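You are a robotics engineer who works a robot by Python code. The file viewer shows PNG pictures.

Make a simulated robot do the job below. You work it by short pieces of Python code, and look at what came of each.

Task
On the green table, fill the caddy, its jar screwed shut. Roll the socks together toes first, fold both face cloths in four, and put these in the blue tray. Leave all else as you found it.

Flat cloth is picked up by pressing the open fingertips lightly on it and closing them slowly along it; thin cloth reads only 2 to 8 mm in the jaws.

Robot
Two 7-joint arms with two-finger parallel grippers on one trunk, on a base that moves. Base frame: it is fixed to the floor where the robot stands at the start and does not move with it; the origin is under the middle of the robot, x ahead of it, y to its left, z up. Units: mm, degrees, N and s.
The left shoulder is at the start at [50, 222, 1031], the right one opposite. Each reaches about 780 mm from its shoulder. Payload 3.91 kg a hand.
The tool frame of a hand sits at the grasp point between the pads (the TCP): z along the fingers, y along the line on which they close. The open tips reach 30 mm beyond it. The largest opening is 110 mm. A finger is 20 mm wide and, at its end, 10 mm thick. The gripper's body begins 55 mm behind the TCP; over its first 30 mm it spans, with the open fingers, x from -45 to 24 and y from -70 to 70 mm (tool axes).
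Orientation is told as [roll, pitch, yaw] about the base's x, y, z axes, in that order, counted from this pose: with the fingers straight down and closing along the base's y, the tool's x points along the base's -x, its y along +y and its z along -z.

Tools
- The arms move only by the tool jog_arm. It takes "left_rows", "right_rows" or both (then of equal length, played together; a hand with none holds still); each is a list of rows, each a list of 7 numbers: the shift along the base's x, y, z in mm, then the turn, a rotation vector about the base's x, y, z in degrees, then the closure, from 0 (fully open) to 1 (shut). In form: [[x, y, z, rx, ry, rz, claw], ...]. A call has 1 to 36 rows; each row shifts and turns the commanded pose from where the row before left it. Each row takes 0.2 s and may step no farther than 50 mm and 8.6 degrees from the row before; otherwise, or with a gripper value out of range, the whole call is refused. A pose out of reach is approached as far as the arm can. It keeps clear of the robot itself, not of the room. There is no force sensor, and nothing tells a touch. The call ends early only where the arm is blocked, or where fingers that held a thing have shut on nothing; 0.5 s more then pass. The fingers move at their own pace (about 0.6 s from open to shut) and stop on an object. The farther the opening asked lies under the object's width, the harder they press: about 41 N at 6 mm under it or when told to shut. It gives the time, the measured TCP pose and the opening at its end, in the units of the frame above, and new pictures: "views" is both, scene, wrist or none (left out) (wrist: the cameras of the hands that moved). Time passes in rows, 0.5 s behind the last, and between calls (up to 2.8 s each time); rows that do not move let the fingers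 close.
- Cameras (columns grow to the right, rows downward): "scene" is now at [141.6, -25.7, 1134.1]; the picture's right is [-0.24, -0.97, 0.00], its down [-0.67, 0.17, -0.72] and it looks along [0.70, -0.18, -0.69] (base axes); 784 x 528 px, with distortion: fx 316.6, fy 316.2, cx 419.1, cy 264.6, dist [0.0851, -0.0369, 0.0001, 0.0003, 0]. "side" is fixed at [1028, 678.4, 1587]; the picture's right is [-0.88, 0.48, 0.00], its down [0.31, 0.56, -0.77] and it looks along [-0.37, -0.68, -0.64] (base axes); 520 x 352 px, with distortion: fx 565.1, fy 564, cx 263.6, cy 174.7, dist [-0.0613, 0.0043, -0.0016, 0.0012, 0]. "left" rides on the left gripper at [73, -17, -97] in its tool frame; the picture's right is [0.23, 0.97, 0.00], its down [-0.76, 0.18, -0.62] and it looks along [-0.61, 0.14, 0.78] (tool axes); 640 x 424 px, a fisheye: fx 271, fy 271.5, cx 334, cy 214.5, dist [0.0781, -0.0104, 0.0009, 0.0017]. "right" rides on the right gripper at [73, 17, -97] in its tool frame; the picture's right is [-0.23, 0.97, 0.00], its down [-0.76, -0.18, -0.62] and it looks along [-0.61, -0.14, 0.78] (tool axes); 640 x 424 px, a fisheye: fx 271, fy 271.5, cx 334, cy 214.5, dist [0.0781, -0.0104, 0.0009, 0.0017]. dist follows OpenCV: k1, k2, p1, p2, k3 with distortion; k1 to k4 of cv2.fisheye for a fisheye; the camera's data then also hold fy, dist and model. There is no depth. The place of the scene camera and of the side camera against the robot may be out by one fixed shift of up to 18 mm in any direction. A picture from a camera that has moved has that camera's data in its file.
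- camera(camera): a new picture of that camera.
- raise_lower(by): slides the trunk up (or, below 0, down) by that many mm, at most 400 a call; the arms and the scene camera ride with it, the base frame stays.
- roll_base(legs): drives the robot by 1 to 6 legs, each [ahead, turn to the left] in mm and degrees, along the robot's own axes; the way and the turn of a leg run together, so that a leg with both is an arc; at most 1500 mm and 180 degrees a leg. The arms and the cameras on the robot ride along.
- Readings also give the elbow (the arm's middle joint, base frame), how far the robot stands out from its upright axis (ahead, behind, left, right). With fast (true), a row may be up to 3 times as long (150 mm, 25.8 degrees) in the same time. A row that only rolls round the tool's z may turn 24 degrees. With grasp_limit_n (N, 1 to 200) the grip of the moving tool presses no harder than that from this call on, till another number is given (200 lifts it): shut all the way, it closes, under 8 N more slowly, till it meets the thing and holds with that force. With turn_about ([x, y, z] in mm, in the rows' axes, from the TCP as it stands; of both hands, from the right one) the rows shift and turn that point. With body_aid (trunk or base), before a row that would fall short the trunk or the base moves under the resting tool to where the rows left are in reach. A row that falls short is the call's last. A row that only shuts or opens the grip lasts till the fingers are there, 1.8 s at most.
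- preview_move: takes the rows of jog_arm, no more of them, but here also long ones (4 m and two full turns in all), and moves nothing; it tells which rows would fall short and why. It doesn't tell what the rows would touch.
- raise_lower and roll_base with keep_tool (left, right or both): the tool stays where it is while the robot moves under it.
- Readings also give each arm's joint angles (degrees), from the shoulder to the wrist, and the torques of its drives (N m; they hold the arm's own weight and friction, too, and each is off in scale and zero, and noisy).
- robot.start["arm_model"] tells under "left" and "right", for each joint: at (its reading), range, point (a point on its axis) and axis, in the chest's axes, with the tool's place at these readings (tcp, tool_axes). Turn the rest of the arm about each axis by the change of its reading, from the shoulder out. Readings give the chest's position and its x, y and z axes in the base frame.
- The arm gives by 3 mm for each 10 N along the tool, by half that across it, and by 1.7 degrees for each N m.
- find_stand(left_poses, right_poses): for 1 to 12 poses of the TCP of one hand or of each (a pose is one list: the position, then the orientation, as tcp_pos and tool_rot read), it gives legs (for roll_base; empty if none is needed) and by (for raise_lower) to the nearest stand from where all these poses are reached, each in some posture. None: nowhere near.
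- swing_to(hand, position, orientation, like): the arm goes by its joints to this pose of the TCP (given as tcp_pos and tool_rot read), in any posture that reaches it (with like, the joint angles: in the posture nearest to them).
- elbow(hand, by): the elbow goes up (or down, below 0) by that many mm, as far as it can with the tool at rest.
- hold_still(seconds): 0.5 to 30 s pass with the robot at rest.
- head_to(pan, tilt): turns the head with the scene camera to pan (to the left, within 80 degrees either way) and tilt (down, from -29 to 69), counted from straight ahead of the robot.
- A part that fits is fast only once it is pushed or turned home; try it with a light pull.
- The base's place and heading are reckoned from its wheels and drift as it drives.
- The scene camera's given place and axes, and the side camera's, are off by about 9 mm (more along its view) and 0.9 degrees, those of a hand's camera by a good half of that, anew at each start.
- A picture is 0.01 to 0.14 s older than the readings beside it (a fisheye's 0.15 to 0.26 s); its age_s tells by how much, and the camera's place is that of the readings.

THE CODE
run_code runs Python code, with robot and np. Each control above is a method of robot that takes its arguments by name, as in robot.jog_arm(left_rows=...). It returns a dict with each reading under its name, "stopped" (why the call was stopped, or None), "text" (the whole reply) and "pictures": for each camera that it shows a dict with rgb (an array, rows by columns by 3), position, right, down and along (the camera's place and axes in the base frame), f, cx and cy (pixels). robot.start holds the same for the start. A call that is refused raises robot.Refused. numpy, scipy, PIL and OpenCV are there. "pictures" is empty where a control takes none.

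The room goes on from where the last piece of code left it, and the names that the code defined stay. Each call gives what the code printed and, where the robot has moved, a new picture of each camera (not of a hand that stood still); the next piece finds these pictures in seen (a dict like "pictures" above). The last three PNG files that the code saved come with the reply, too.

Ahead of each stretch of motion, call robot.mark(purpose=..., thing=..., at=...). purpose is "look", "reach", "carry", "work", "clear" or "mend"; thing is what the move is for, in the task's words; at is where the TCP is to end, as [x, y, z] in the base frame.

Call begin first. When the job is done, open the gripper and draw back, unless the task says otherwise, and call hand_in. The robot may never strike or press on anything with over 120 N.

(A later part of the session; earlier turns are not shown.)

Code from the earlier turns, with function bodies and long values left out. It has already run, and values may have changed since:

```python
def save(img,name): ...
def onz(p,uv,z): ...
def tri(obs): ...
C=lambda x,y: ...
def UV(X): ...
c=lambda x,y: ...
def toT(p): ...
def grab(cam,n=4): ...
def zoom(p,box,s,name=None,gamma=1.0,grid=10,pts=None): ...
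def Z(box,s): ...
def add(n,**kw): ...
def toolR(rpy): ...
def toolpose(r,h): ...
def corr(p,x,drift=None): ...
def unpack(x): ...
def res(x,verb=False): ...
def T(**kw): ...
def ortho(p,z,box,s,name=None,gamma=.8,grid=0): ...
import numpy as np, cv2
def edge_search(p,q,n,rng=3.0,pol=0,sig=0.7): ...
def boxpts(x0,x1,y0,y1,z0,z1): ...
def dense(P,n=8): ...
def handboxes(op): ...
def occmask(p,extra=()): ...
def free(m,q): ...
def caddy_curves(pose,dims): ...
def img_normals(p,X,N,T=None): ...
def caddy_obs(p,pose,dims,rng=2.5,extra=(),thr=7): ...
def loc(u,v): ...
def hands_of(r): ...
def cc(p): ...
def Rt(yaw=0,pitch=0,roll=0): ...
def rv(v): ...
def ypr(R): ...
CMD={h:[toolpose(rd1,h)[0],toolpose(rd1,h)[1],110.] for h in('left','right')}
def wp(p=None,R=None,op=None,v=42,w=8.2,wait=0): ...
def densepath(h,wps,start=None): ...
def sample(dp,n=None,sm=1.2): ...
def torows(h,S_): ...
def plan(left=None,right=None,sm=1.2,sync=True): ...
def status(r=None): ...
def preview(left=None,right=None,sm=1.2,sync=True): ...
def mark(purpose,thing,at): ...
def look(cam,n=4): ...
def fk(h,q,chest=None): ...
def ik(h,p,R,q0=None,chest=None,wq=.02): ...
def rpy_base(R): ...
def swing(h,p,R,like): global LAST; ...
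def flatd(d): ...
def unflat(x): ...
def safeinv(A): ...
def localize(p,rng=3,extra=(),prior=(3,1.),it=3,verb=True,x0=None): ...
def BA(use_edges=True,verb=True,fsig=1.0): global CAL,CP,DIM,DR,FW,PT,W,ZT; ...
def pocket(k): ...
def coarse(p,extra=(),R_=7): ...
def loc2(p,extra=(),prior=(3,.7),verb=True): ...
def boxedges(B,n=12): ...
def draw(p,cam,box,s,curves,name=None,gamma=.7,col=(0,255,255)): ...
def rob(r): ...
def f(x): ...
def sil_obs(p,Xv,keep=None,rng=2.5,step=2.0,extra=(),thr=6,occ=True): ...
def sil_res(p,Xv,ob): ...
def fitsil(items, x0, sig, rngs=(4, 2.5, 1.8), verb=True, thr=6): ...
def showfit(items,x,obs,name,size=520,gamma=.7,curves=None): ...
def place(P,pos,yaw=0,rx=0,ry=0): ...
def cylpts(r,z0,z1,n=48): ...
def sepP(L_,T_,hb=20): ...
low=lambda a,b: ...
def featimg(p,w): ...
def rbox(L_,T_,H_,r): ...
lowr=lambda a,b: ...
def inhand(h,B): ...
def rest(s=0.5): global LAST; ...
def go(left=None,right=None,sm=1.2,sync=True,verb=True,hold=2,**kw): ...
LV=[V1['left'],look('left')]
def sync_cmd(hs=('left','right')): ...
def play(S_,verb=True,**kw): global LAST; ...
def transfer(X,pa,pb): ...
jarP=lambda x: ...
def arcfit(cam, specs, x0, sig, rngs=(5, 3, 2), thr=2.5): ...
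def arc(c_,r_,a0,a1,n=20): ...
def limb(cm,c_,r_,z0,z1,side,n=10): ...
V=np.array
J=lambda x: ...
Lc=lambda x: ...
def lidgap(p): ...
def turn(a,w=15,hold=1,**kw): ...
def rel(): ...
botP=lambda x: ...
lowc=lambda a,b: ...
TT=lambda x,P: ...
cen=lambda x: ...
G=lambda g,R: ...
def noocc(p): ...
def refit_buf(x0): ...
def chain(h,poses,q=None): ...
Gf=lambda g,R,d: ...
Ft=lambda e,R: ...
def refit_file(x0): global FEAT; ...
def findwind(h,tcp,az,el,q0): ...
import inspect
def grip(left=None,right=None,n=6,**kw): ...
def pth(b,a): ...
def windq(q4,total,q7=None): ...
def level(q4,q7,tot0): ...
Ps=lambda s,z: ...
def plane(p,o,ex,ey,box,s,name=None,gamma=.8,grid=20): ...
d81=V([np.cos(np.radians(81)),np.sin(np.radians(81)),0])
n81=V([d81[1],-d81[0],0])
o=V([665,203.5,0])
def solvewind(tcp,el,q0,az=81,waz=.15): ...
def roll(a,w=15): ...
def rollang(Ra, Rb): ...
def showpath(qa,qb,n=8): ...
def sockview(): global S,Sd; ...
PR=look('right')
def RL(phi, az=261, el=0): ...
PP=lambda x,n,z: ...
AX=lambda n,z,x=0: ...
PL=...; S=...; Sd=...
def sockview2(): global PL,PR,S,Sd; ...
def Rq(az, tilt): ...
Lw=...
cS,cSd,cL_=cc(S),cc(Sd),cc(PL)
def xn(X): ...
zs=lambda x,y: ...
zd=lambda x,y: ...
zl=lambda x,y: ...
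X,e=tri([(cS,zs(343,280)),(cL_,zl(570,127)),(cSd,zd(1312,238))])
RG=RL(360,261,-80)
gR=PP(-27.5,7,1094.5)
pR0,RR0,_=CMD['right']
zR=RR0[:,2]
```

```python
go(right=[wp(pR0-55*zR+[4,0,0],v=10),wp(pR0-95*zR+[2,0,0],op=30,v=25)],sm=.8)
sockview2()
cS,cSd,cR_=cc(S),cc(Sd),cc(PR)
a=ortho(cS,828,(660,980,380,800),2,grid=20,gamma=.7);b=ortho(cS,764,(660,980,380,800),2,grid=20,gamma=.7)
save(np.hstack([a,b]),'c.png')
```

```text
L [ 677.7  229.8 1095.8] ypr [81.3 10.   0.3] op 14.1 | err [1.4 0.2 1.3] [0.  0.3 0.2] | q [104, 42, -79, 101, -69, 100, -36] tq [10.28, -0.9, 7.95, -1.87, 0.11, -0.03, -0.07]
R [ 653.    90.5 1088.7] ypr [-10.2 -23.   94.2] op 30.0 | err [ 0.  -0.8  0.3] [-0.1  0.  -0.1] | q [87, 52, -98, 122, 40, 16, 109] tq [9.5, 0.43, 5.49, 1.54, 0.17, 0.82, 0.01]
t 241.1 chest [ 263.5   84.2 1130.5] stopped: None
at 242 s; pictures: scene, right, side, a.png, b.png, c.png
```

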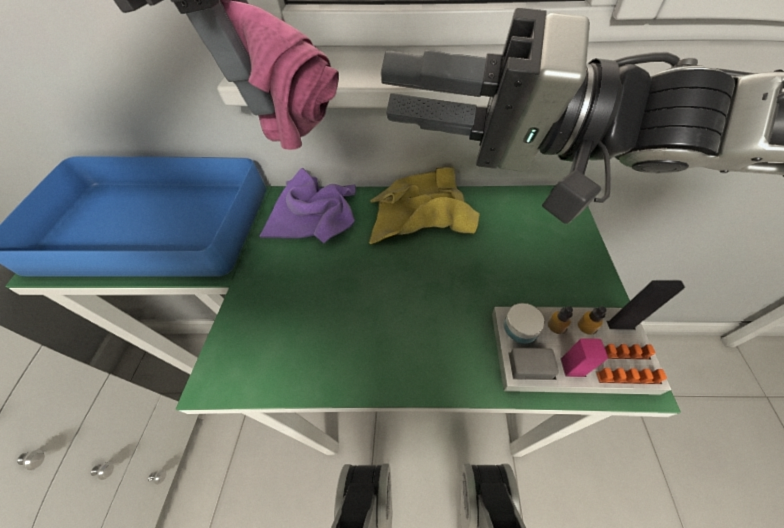

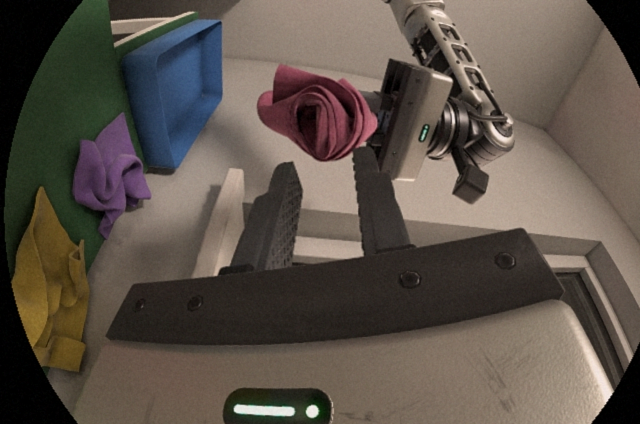

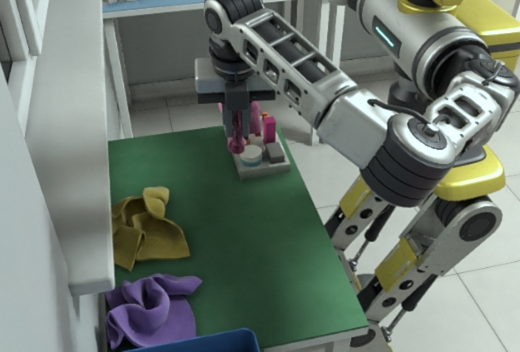

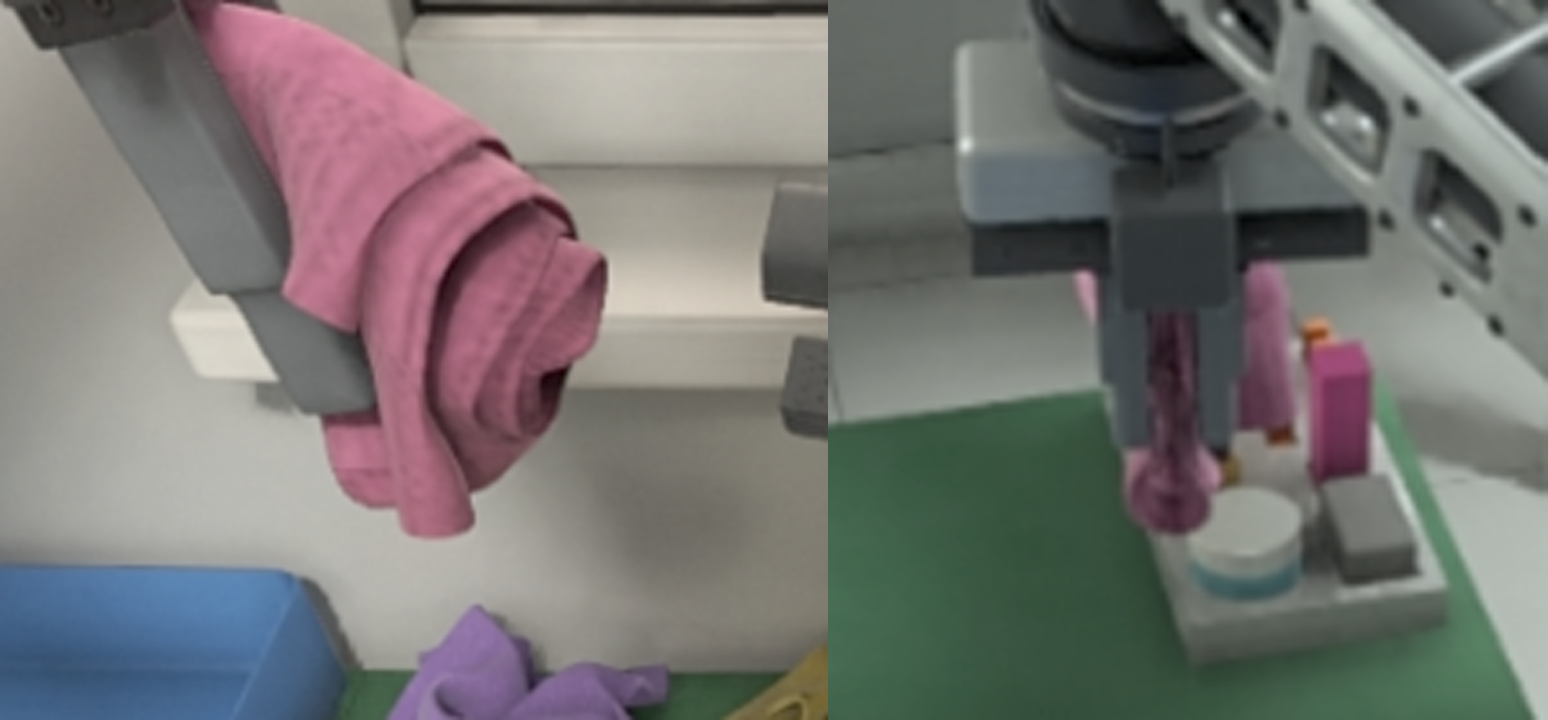

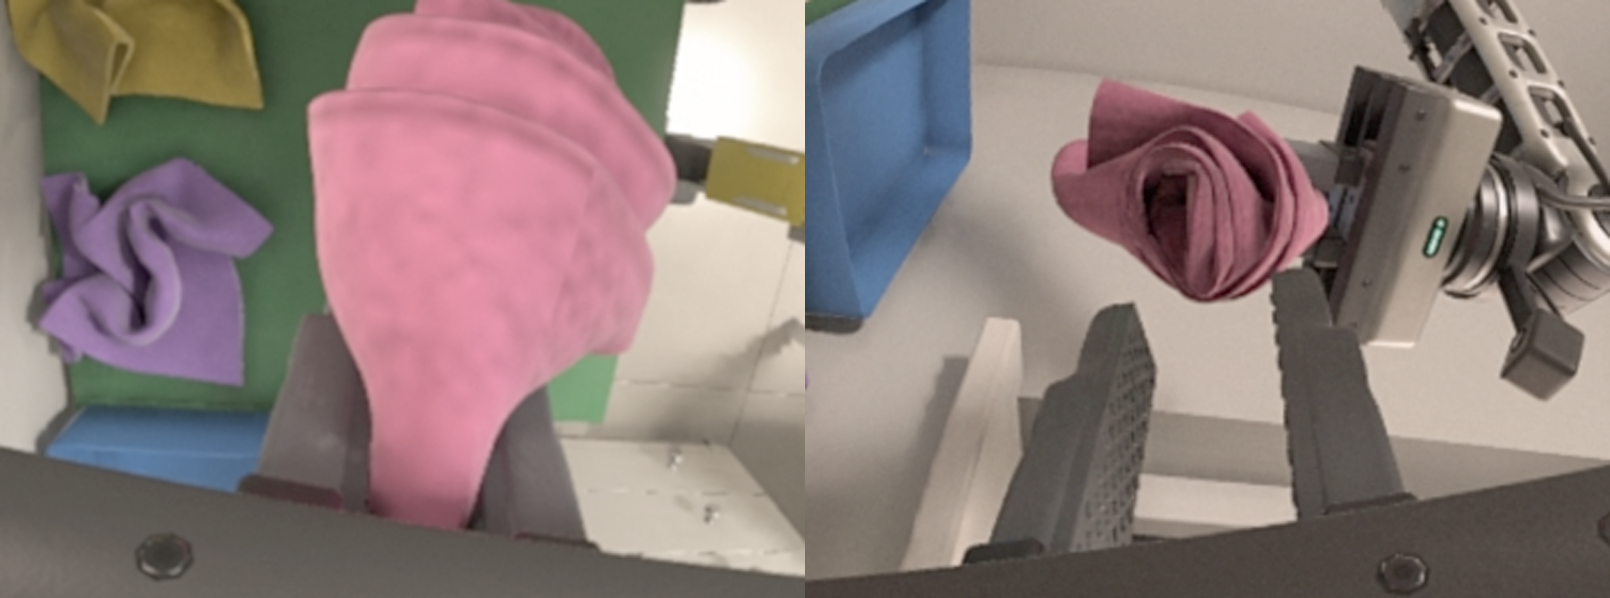

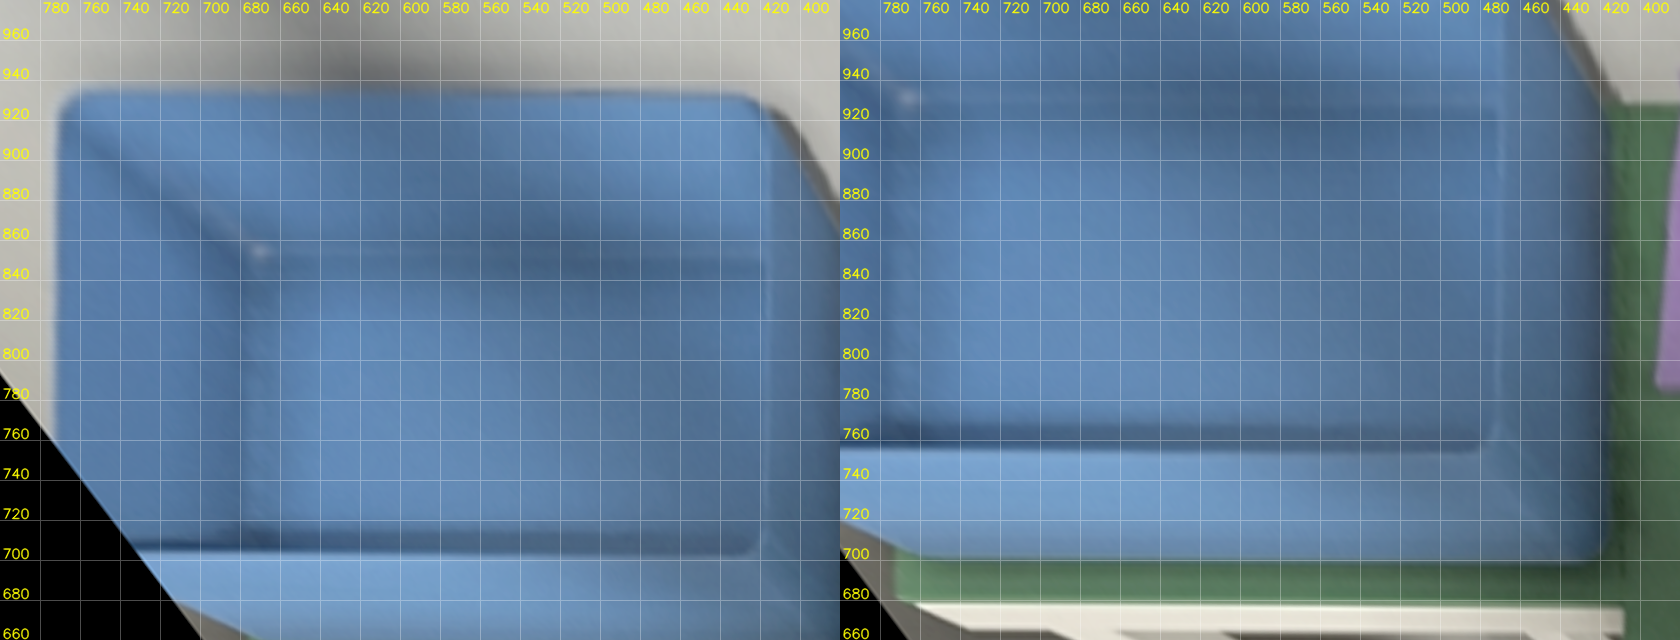

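```python
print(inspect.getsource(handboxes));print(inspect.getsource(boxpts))
RP=rv([0,-50,0])@RL(360,270,-82)
pP=V([856,512,807.])
Lw=[wp((700,330,1060),rv([0,-8,0])@RL(360,264,-80)),wp((800,480,930),rv([0,-35,0])@RL(360,270,-82)),wp(pP+[-8,0,45],RP,v=28),wp(pP,v=14)]
chain('left',[(w['p'],w['R'] if w['R'] is not None else RP) for w in Lw])
r=preview(Lw)
```

```text
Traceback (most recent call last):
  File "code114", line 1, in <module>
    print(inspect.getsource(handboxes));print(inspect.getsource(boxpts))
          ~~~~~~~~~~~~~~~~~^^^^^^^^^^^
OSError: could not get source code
at 242 s; pictures: none, as the robot has not moved
```

```python
print(handboxes(50));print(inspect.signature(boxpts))
RP=rv([0,-50,0])@RL(360,270,-82)
pP=V([856,512,807.])
Lw=[wp((700,330,1060),rv([0,-8,0])@RL(360,264,-80)),wp((800,480,930),rv([0,-35,0])@RL(360,270,-82)),wp(pP+[-8,0,45],RP,v=28),wp(pP,v=14)]
chain('left',[(w['p'],w['R'] if w['R'] is not None else RP) for w in Lw])
r=preview(Lw)
```

```text
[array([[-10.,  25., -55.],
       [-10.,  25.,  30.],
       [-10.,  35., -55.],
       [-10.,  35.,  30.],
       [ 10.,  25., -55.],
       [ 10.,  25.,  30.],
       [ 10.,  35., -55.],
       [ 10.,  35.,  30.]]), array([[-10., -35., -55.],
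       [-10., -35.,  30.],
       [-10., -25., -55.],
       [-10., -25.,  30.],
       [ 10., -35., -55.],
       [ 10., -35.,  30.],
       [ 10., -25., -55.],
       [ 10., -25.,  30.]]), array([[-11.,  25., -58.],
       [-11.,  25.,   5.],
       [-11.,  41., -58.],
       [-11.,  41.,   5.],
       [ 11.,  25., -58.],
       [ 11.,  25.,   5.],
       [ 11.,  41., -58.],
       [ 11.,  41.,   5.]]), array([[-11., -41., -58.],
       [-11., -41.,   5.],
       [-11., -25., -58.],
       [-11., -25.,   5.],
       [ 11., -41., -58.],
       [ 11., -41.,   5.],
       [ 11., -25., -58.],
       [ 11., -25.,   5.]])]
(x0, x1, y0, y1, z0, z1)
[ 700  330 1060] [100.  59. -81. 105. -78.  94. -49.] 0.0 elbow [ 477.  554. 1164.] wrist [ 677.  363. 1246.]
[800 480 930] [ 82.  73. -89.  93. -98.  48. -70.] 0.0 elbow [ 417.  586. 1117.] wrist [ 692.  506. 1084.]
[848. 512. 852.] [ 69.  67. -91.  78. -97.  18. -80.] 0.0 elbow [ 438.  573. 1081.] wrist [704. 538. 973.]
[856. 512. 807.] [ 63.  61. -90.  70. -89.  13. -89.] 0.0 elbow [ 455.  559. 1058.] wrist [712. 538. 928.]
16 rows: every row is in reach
at 244 s; pictures: scene, side
```

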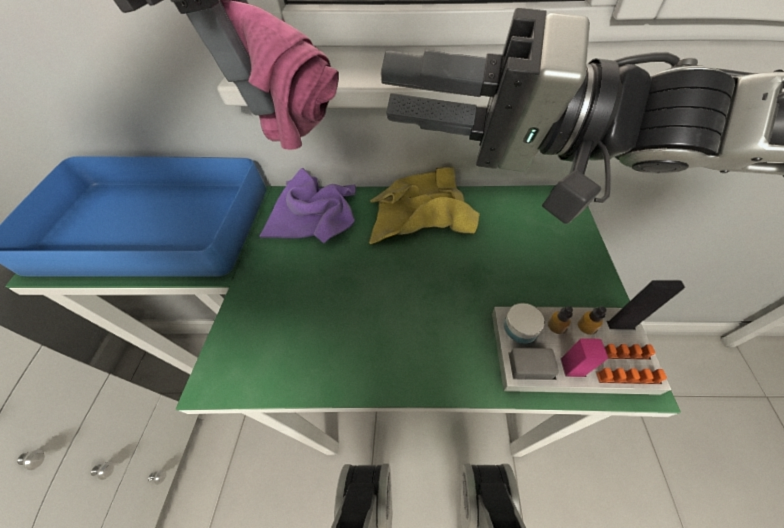

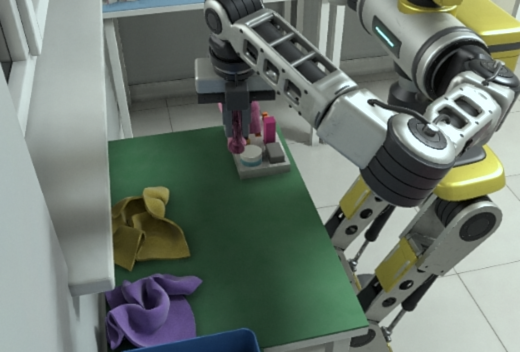

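```python
mark('carry','sock roll to the blue tray',pP)
go(Lw)
S=look('scene');PL=look('left');Sd=look('side')
zoom(S,(60,110,300,300),4.5,'a.png',gamma=.8);zoom(PL,(120,0,560,290),2.5,'b.png',gamma=.8);
```

```text
L [858.1 512.1 808.1] ypr [ 83.9   5.3 -50.1] op 13.3 | err [2.1 0.1 1.1] [-0.1  0.2  0. ] | q [61, 61, -87, 69, -89, 14, -90] tq [9.96, 5.23, 7.86, 0.82, -0.07, -0.63, 0.05]
R [ 653.1   90.7 1088.7] ypr [-10.2 -23.   94.2] op 30.0 | err [ 0.1 -0.6  0.3] [-0.1  0.  -0.1] | q [85, 52, -95, 122, 36, 15, 113] tq [8.88, 0.23, 5.74, 1.47, 0.22, 0.76, -0.04]
t 248.1 chest [ 263.5   84.2 1131. ] stopped: None
at 249 s; pictures: scene, left, side, a.png, b.png
```

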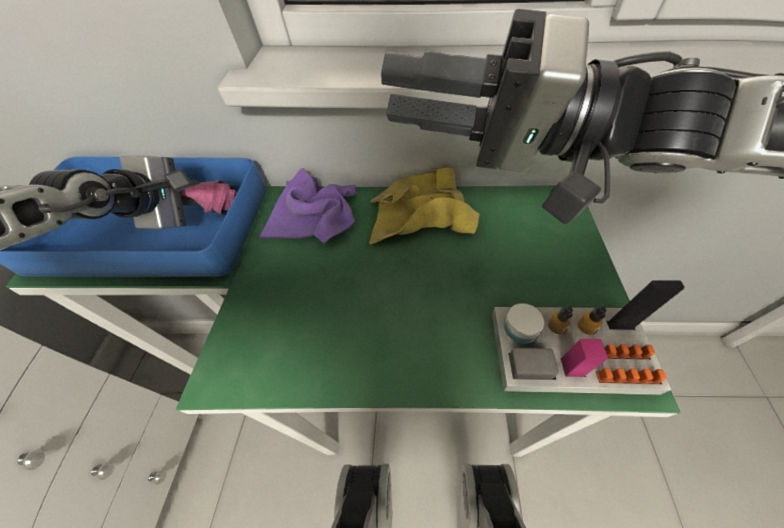

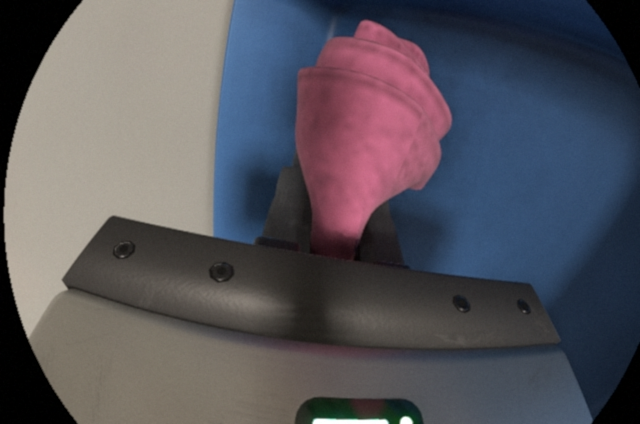

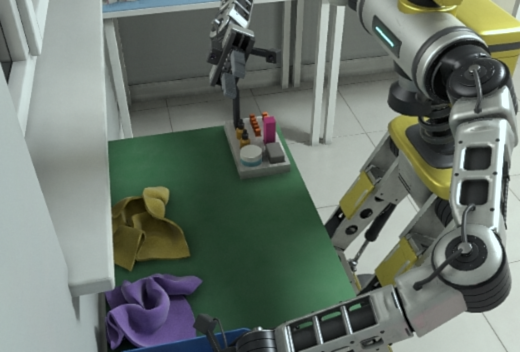

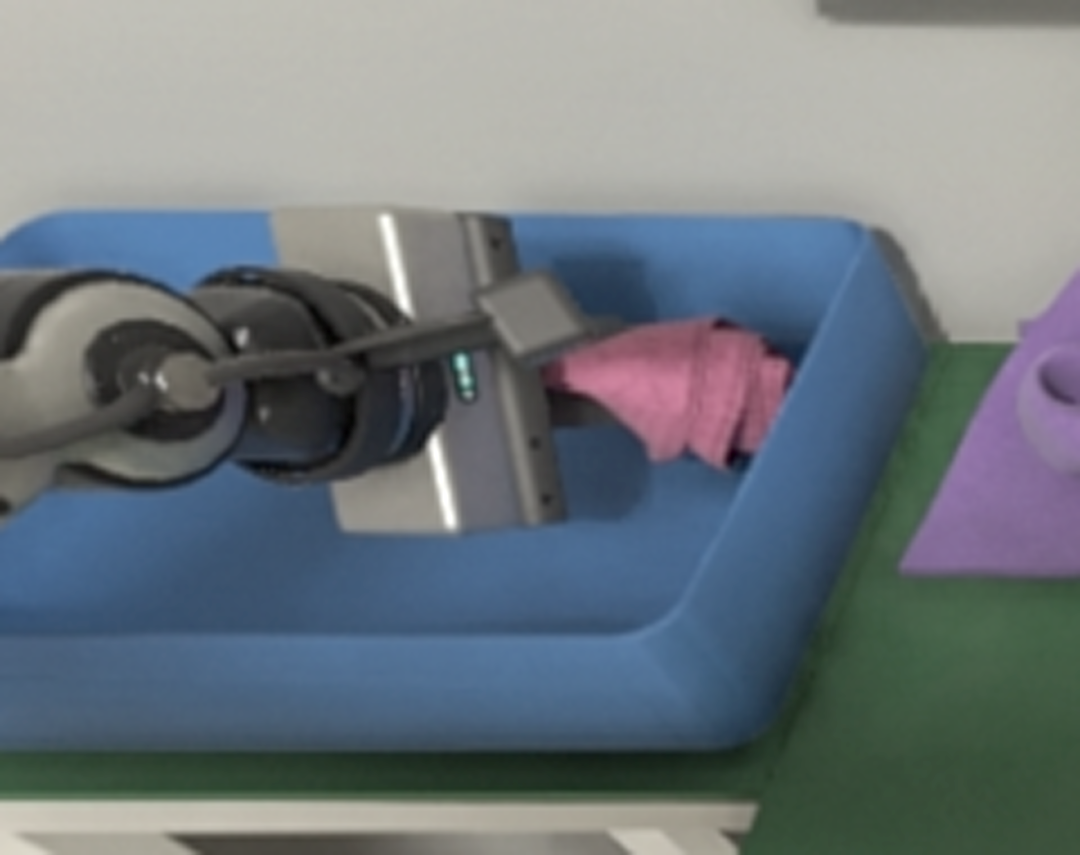

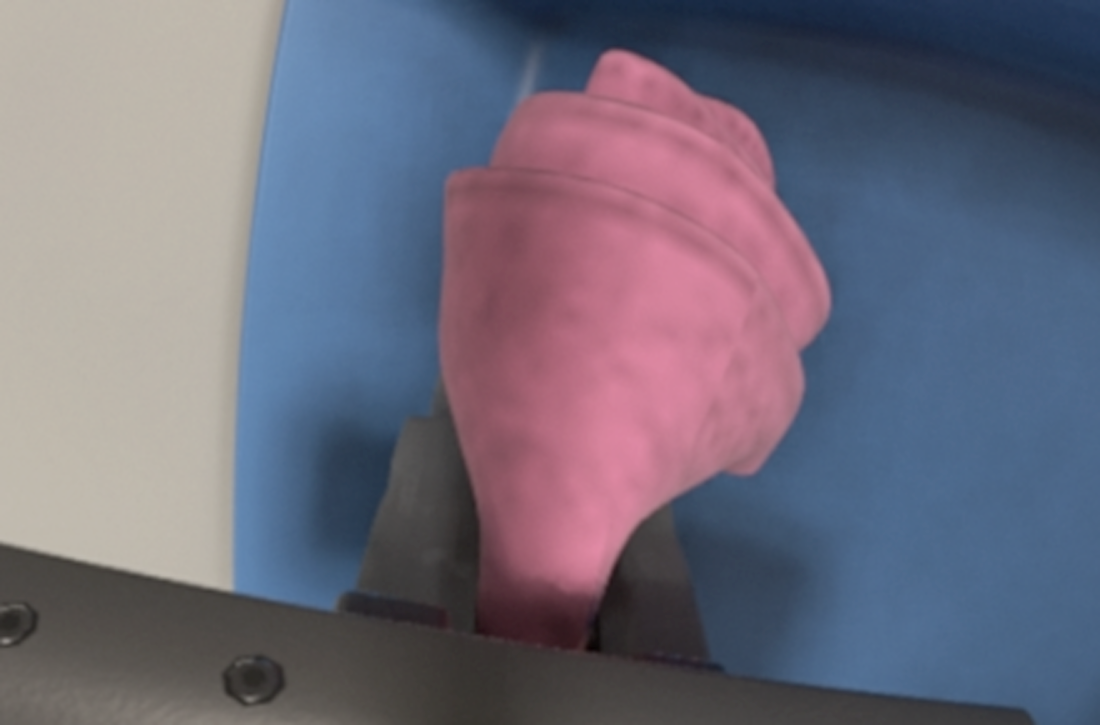

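```python
p0,R0,_=CMD['left'];up=R0[:,1]*np.sign(R0[2,1]);print(up,R0[:,2])
p1=p0+V([0,0,-1.5])
seq=[(p0+V([0,0,-.7]),R0,24),(p1,R0,36),(p1+up*8,R0,52),(p1+up*16,R0,68),(p1+up*23,R0,82)]
mark('clear','sock roll',(815,560,930))
play({'left':seq},verb=False,views='none')
p2=CMD['left'][0]
go(left=[wp(p2+V([-4,16,3]),v=8),wp(p2+V([-10,40,12]),v=14),wp(p2+V([-35,50,70]),rv([0,-40,0])@RL(360,270,-82),60,v=28),wp((800,540,935),rv([0,-25,0])@RL(360,270,-84),50)],sm=.8)
S=look('scene');PL=look('left');Sd=look('side')
zoom(S,(120,130,300,280),6,'a.png',gamma=.8);zoom(PL,(120,0,560,290),2.5,'b.png',gamma=.8);
```

```text
[0.64 0.   0.77] [ 0.76 -0.14 -0.64]
L [801.8 541.3 937.1] ypr [ 87.7   5.5 -25. ] op 55.1 | err [1.8 1.3 2.1] [-0.1  0.1  0.2] | q [84, 70, -86, 77, -89, 63, -84] tq [8.65, 0.8, 9.11, -0.11, 0.18, -0.31, -0.11]
R [ 652.9   90.8 1088.8] ypr [-10.2 -23.   94.2] op 30.0 | err [-0.  -0.5  0.4] [-0.1  0.  -0.1] | q [85, 52, -95, 122, 36, 15, 113] tq [8.83, 0.92, 5.75, 1.43, 0.23, 0.73, -0.05]
t 262.5 chest [ 263.5   84.2 1130.1] stopped: None
at 262 s; pictures: scene, left, side, a.png, b.png
```

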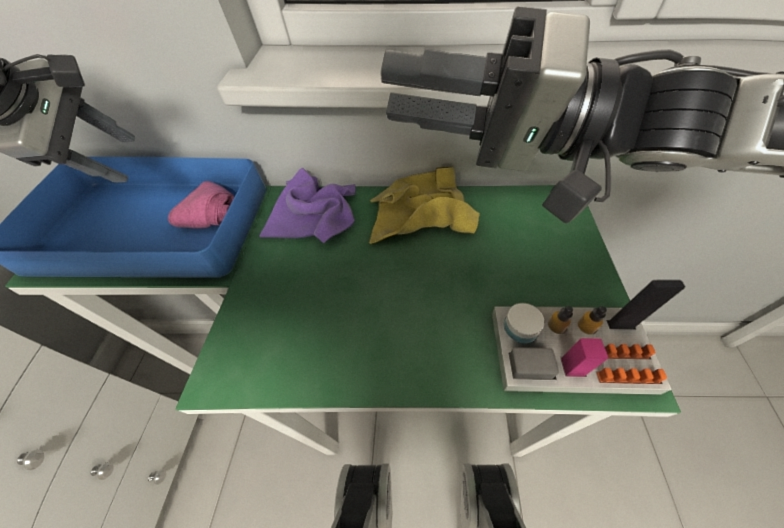

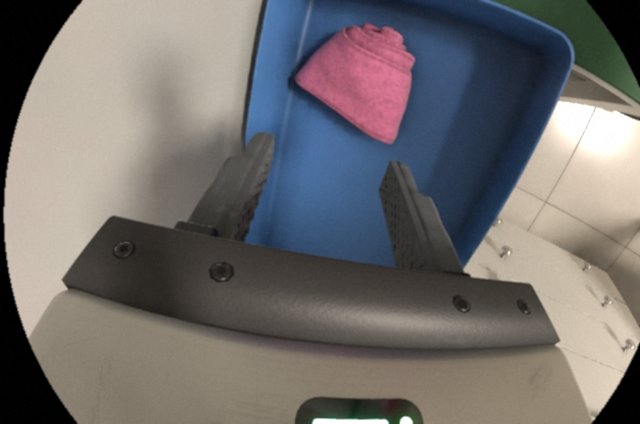

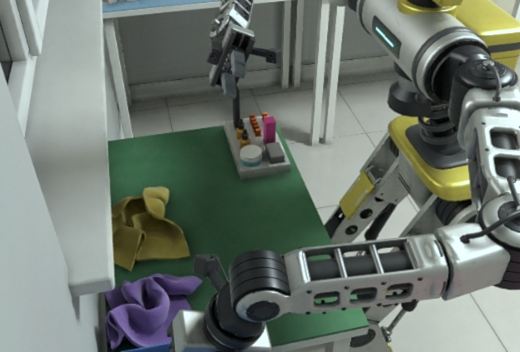

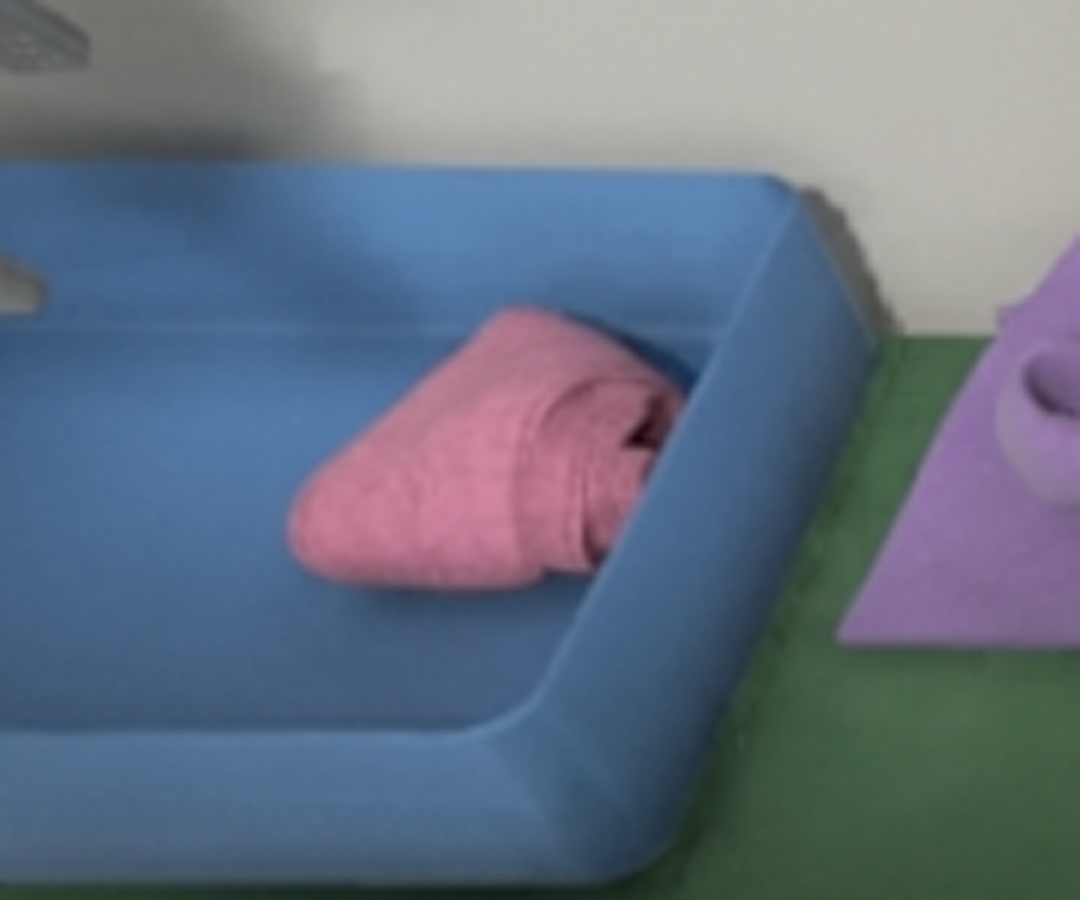

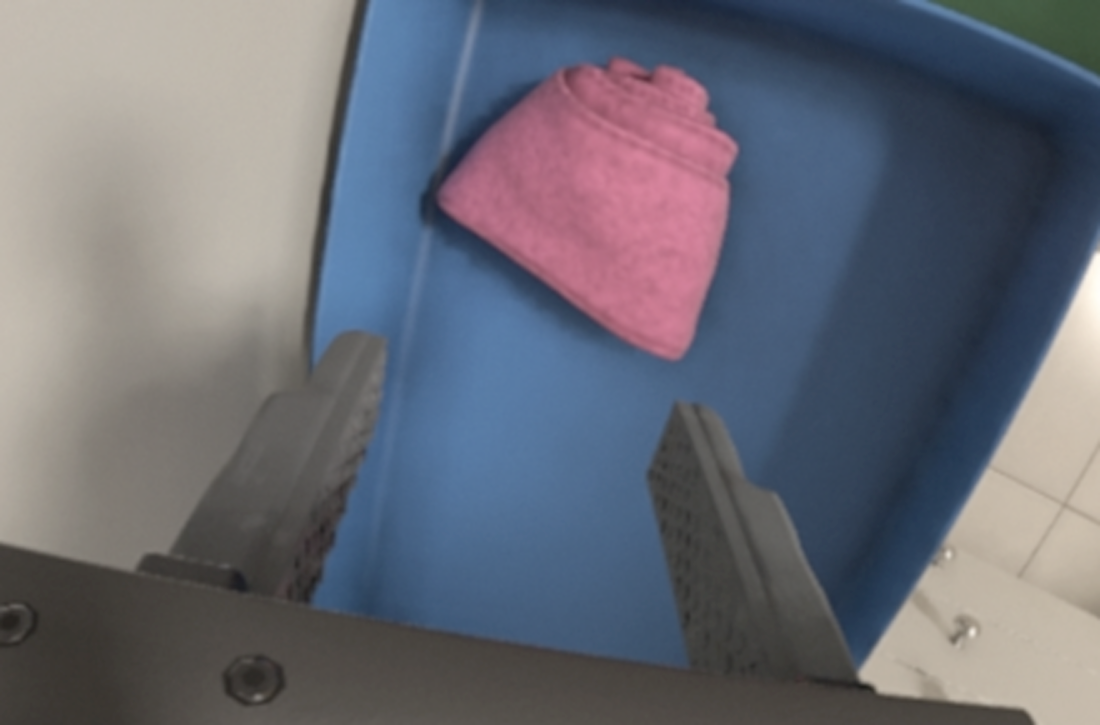

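```python
PLroll=PL
S=look('scene',8);Sd=look('side',8);PR=look('right',6)
a=zoom(S,(250,155,370,255),6.5,gamma=.8);b=zoom(S,(362,155,490,255),6.5,gamma=.8);save(np.hstack([a,b]),'a.png')
a=zoom(Sd,(100,175,215,352),5.5,gamma=.6);b=cv2.resize(zoom(PR,(0,100,170,390),3,gamma=.55),(570,a.shape[0]));save(np.hstack([a,b]),'b.png')
save(np.hstack([zoom(LV[i],(0,0,640,260),1.3,gamma=.8) for i in (9,11)]),'c.png');print(len(LV),[np.round(LV[i]['position']) for i in range(len(LV))])
```

```text
14 [array([ 629.,  180., 1117.]), array([ 535.,  465., 1038.]), array([483., 352., 967.]), array([484., 347., 948.]), array([ 554., -128.,  941.]), array([677., 251., 981.]), array([693., 140., 978.]), array([693., 141., 977.]), array([693., 141., 977.]), array([735., 233., 978.]), array([734., 232., 928.]), array([734., 232., 928.]), array([ 614., -145.,  958.]), array([ 658.,  307., 1023.])]
at 262 s; pictures: a.png, b.png, c.png
```

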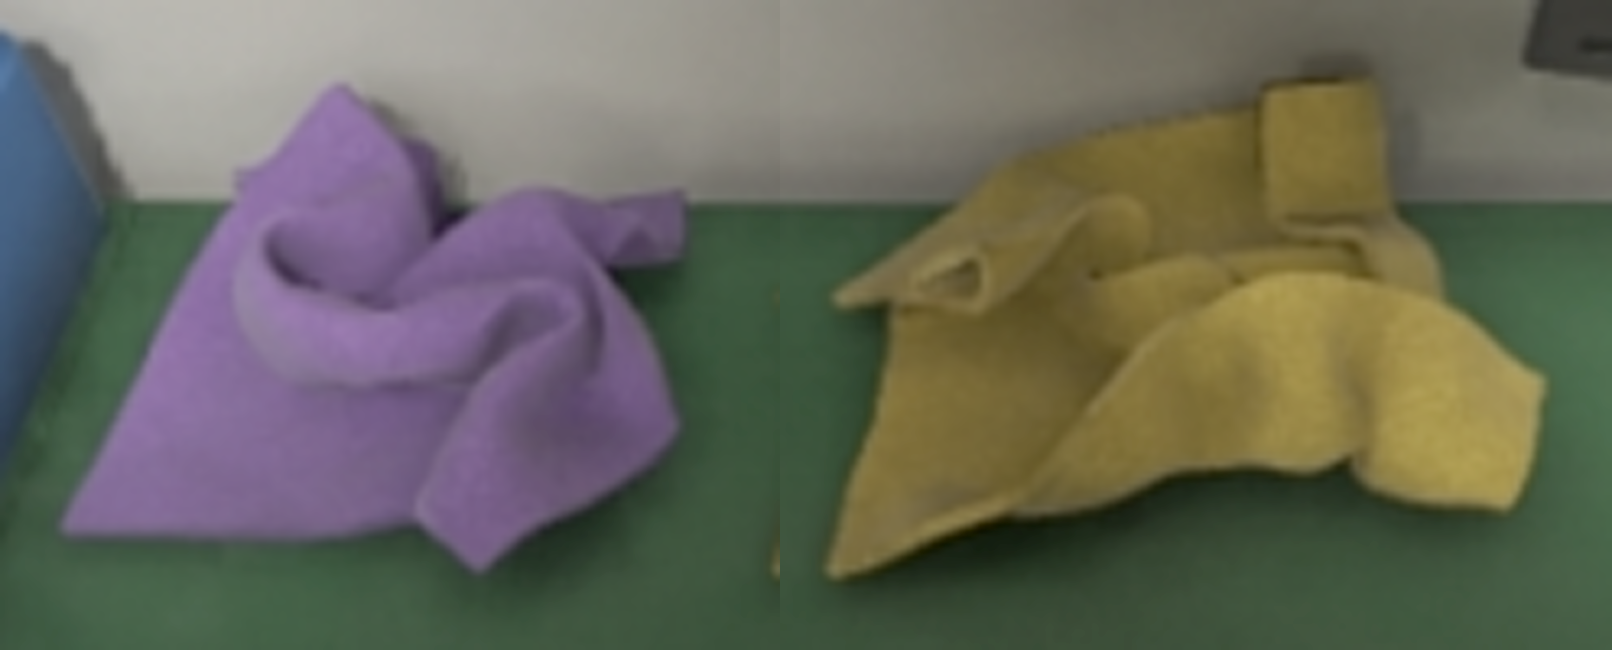

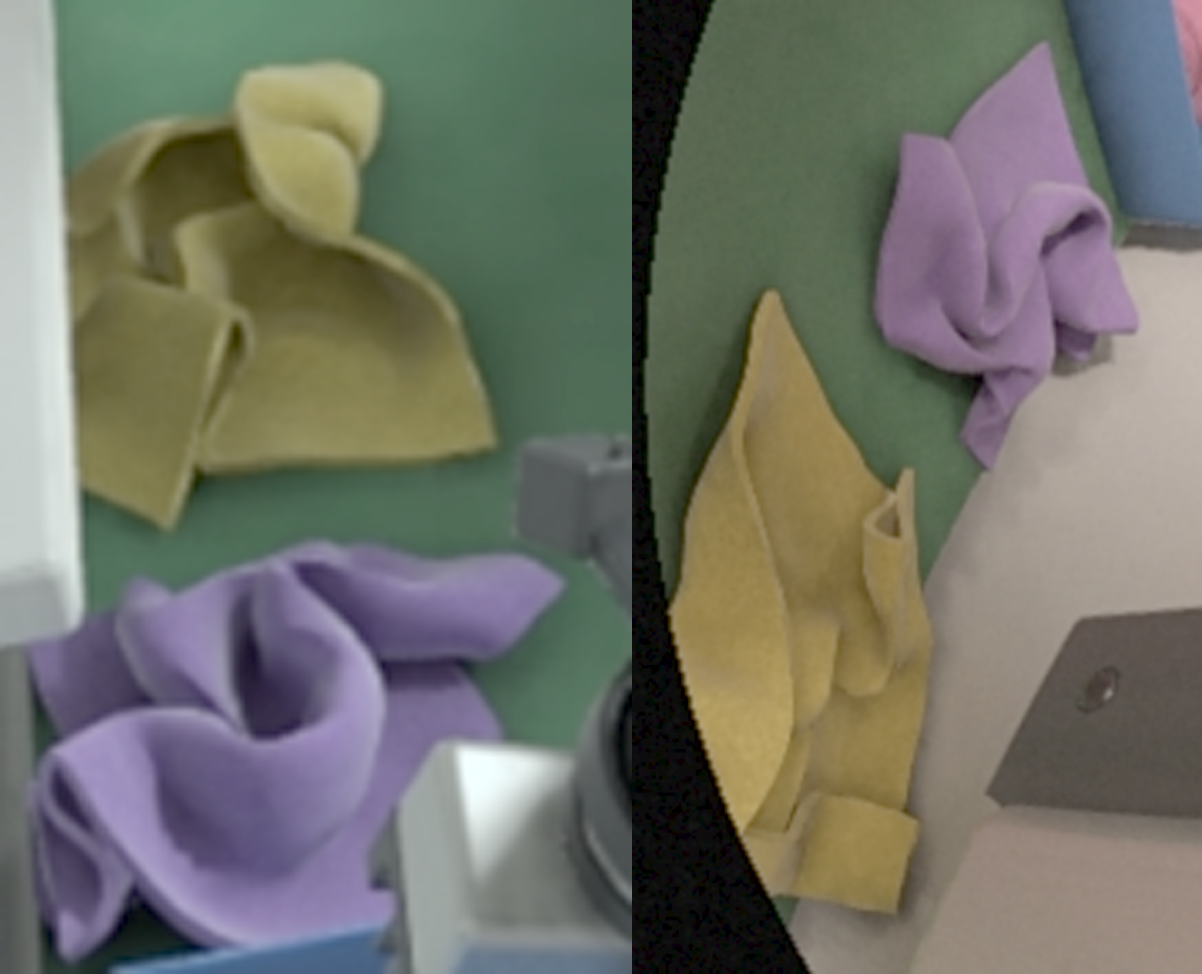

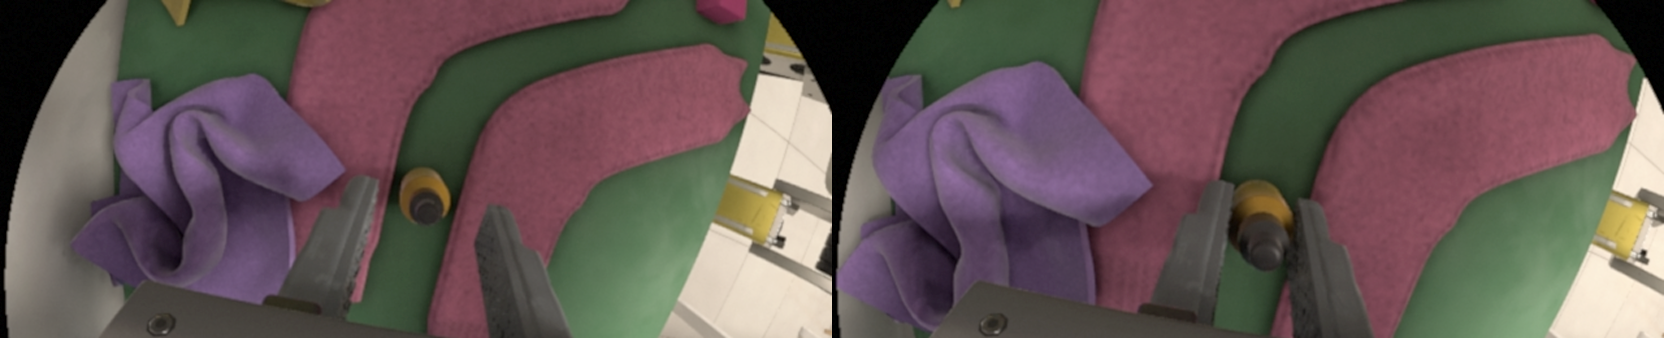

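```python
cS,cSd,cR_=cc(S),cc(Sd),cc(PR);c9,c11=cc(LV[9]),cc(LV[11])
sp=lambda x,y:(250+(x+.5)/6.5-.5,155+(y+.5)/6.5-.5); sy=lambda x,y:(362+(x-780+.5)/6.5-.5,155+(y+.5)/6.5-.5)
sd=lambda x,y:(100+(x+.5)/5.5-.5,175+(y+.5)/5.5-.5); rr=lambda x,y:((x-632+.5)/570*170-.5,100+(y+.5)/974*290-.5)
def T(nm,obs):
    X,e=tri(obs);print(nm,X.round(1),e);return X
P2=T('P2',[(cS,sp(481,576)),(cSd,sd(566,581)),(cR_,rr(903,134))])
T('P2a',[(cS,sp(415,512)),(cSd,sd(497,656)),(cR_,rr(950,138))])
T('P2b',[(cS,sp(682,428)),(cR_,rr(885,338))])
P1=T('P1',[(cS,sp(60,531)),(cR_,rr(1046,40))]);print(onz(cS,sp(60,531),762).round(1))
T('P3',[(cS,sp(686,190)),(cR_,rr(988,469))]);T('P4',[(cS,sp(340,84)),(cR_,rr(1138,330))])
Y1=T('Y1',[(cS,sy(828,577)),(cSd,sd(496,445)),(cR_,rr(772,289))])
Y2=T('Y2',[(cS,sy(833,300)),(cSd,sd(172,529)),(cR_,rr(910,468))])
T('Y4a',[(cS,sy(1547,378)),(cSd,sd(245,72))]);T('Y4b',[(cS,sy(1510,511)),(cSd,sd(378,72))]);T('Y4c',[(cS,sy(1352,462)),(cSd,sd(362,160))])
T('Y3',[(cS,sy(1372,80)),(cR_,rr(896,912))]);T('Y3b',[(cS,sy(1265,90)),(cR_,rr(918,820))]);
save(ortho(cc(PLroll),775,(690,950,400,640),3,grid=20),'a.png')
```

```text
P2 [755.2 265.5 783.4] [[-1.2, -0.9], [0.7, -0.1], [-1.6, 1.1]]
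P2a [779.1 290.  781.3] [[-2.1, -0.4], [2.3, -0.0], [-1.1, 4.1]]
P2b [817.1 218.1 776.7] [[-0.2, -1.0], [-1.2, -0.5]]
P1 [778.3 385.5 774.7] [[-0.1, -0.5], [-0.5, -0.3]]
[[788.1 393.3 762. ]]
P3 [914.1 226.7 780.5] [[0.0, 0.1], [0.1, 0.1]]
P4 [907.3 319.4 826.2] [[-0.0, -0.4], [-0.4, -0.2]]
Y1 [767.5 188.6 768.7] [[-0.9, -1.2], [1.0, 0.2], [-1.5, 1.5]]
Y2 [881.6 197.8 766.2] [[-1.0, -0.6], [0.6, 0.0], [-1.0, 1.2]]
Y4a [836.6 -23.  774.6] [[0.5, -0.7], [0.5, 0.5]]
Y4b [784.7  -7.6 775.7] [[0.9, -1.4], [0.9, 1.0]]
Y4c [798.7  38.5 776.9] [[-0.2, 0.3], [-0.3, -0.3]]
Y3 [920.3  28.  817.6] [[0.1, -0.6], [-0.8, -0.4]]
Y3b [900.8  61.6 829. ] [[0.1, -0.5], [-0.7, -0.3]]
at 262 s; pictures: a.png
```

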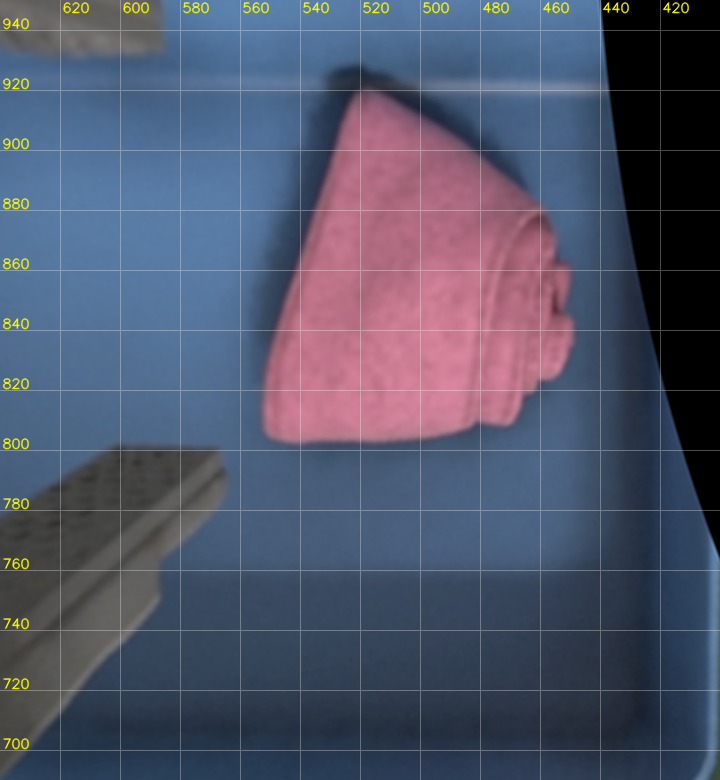

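```python
PL=look('left',6);cL_=cc(PL)
a=zoom(PL,(280,10,430,160),6,gamma=1.1);b=zoom(S,(160,172,245,240),10,gamma=1.1);b=np.vstack([b,np.zeros((a.shape[0]-b.shape[0],b.shape[1],3),np.uint8)])
save(np.hstack([a,b]),'a.png')
zoom(PR,(120,10,230,130),8,'b.png',gamma=.8);
```

```text
at 262 s; pictures: a.png, b.png
```

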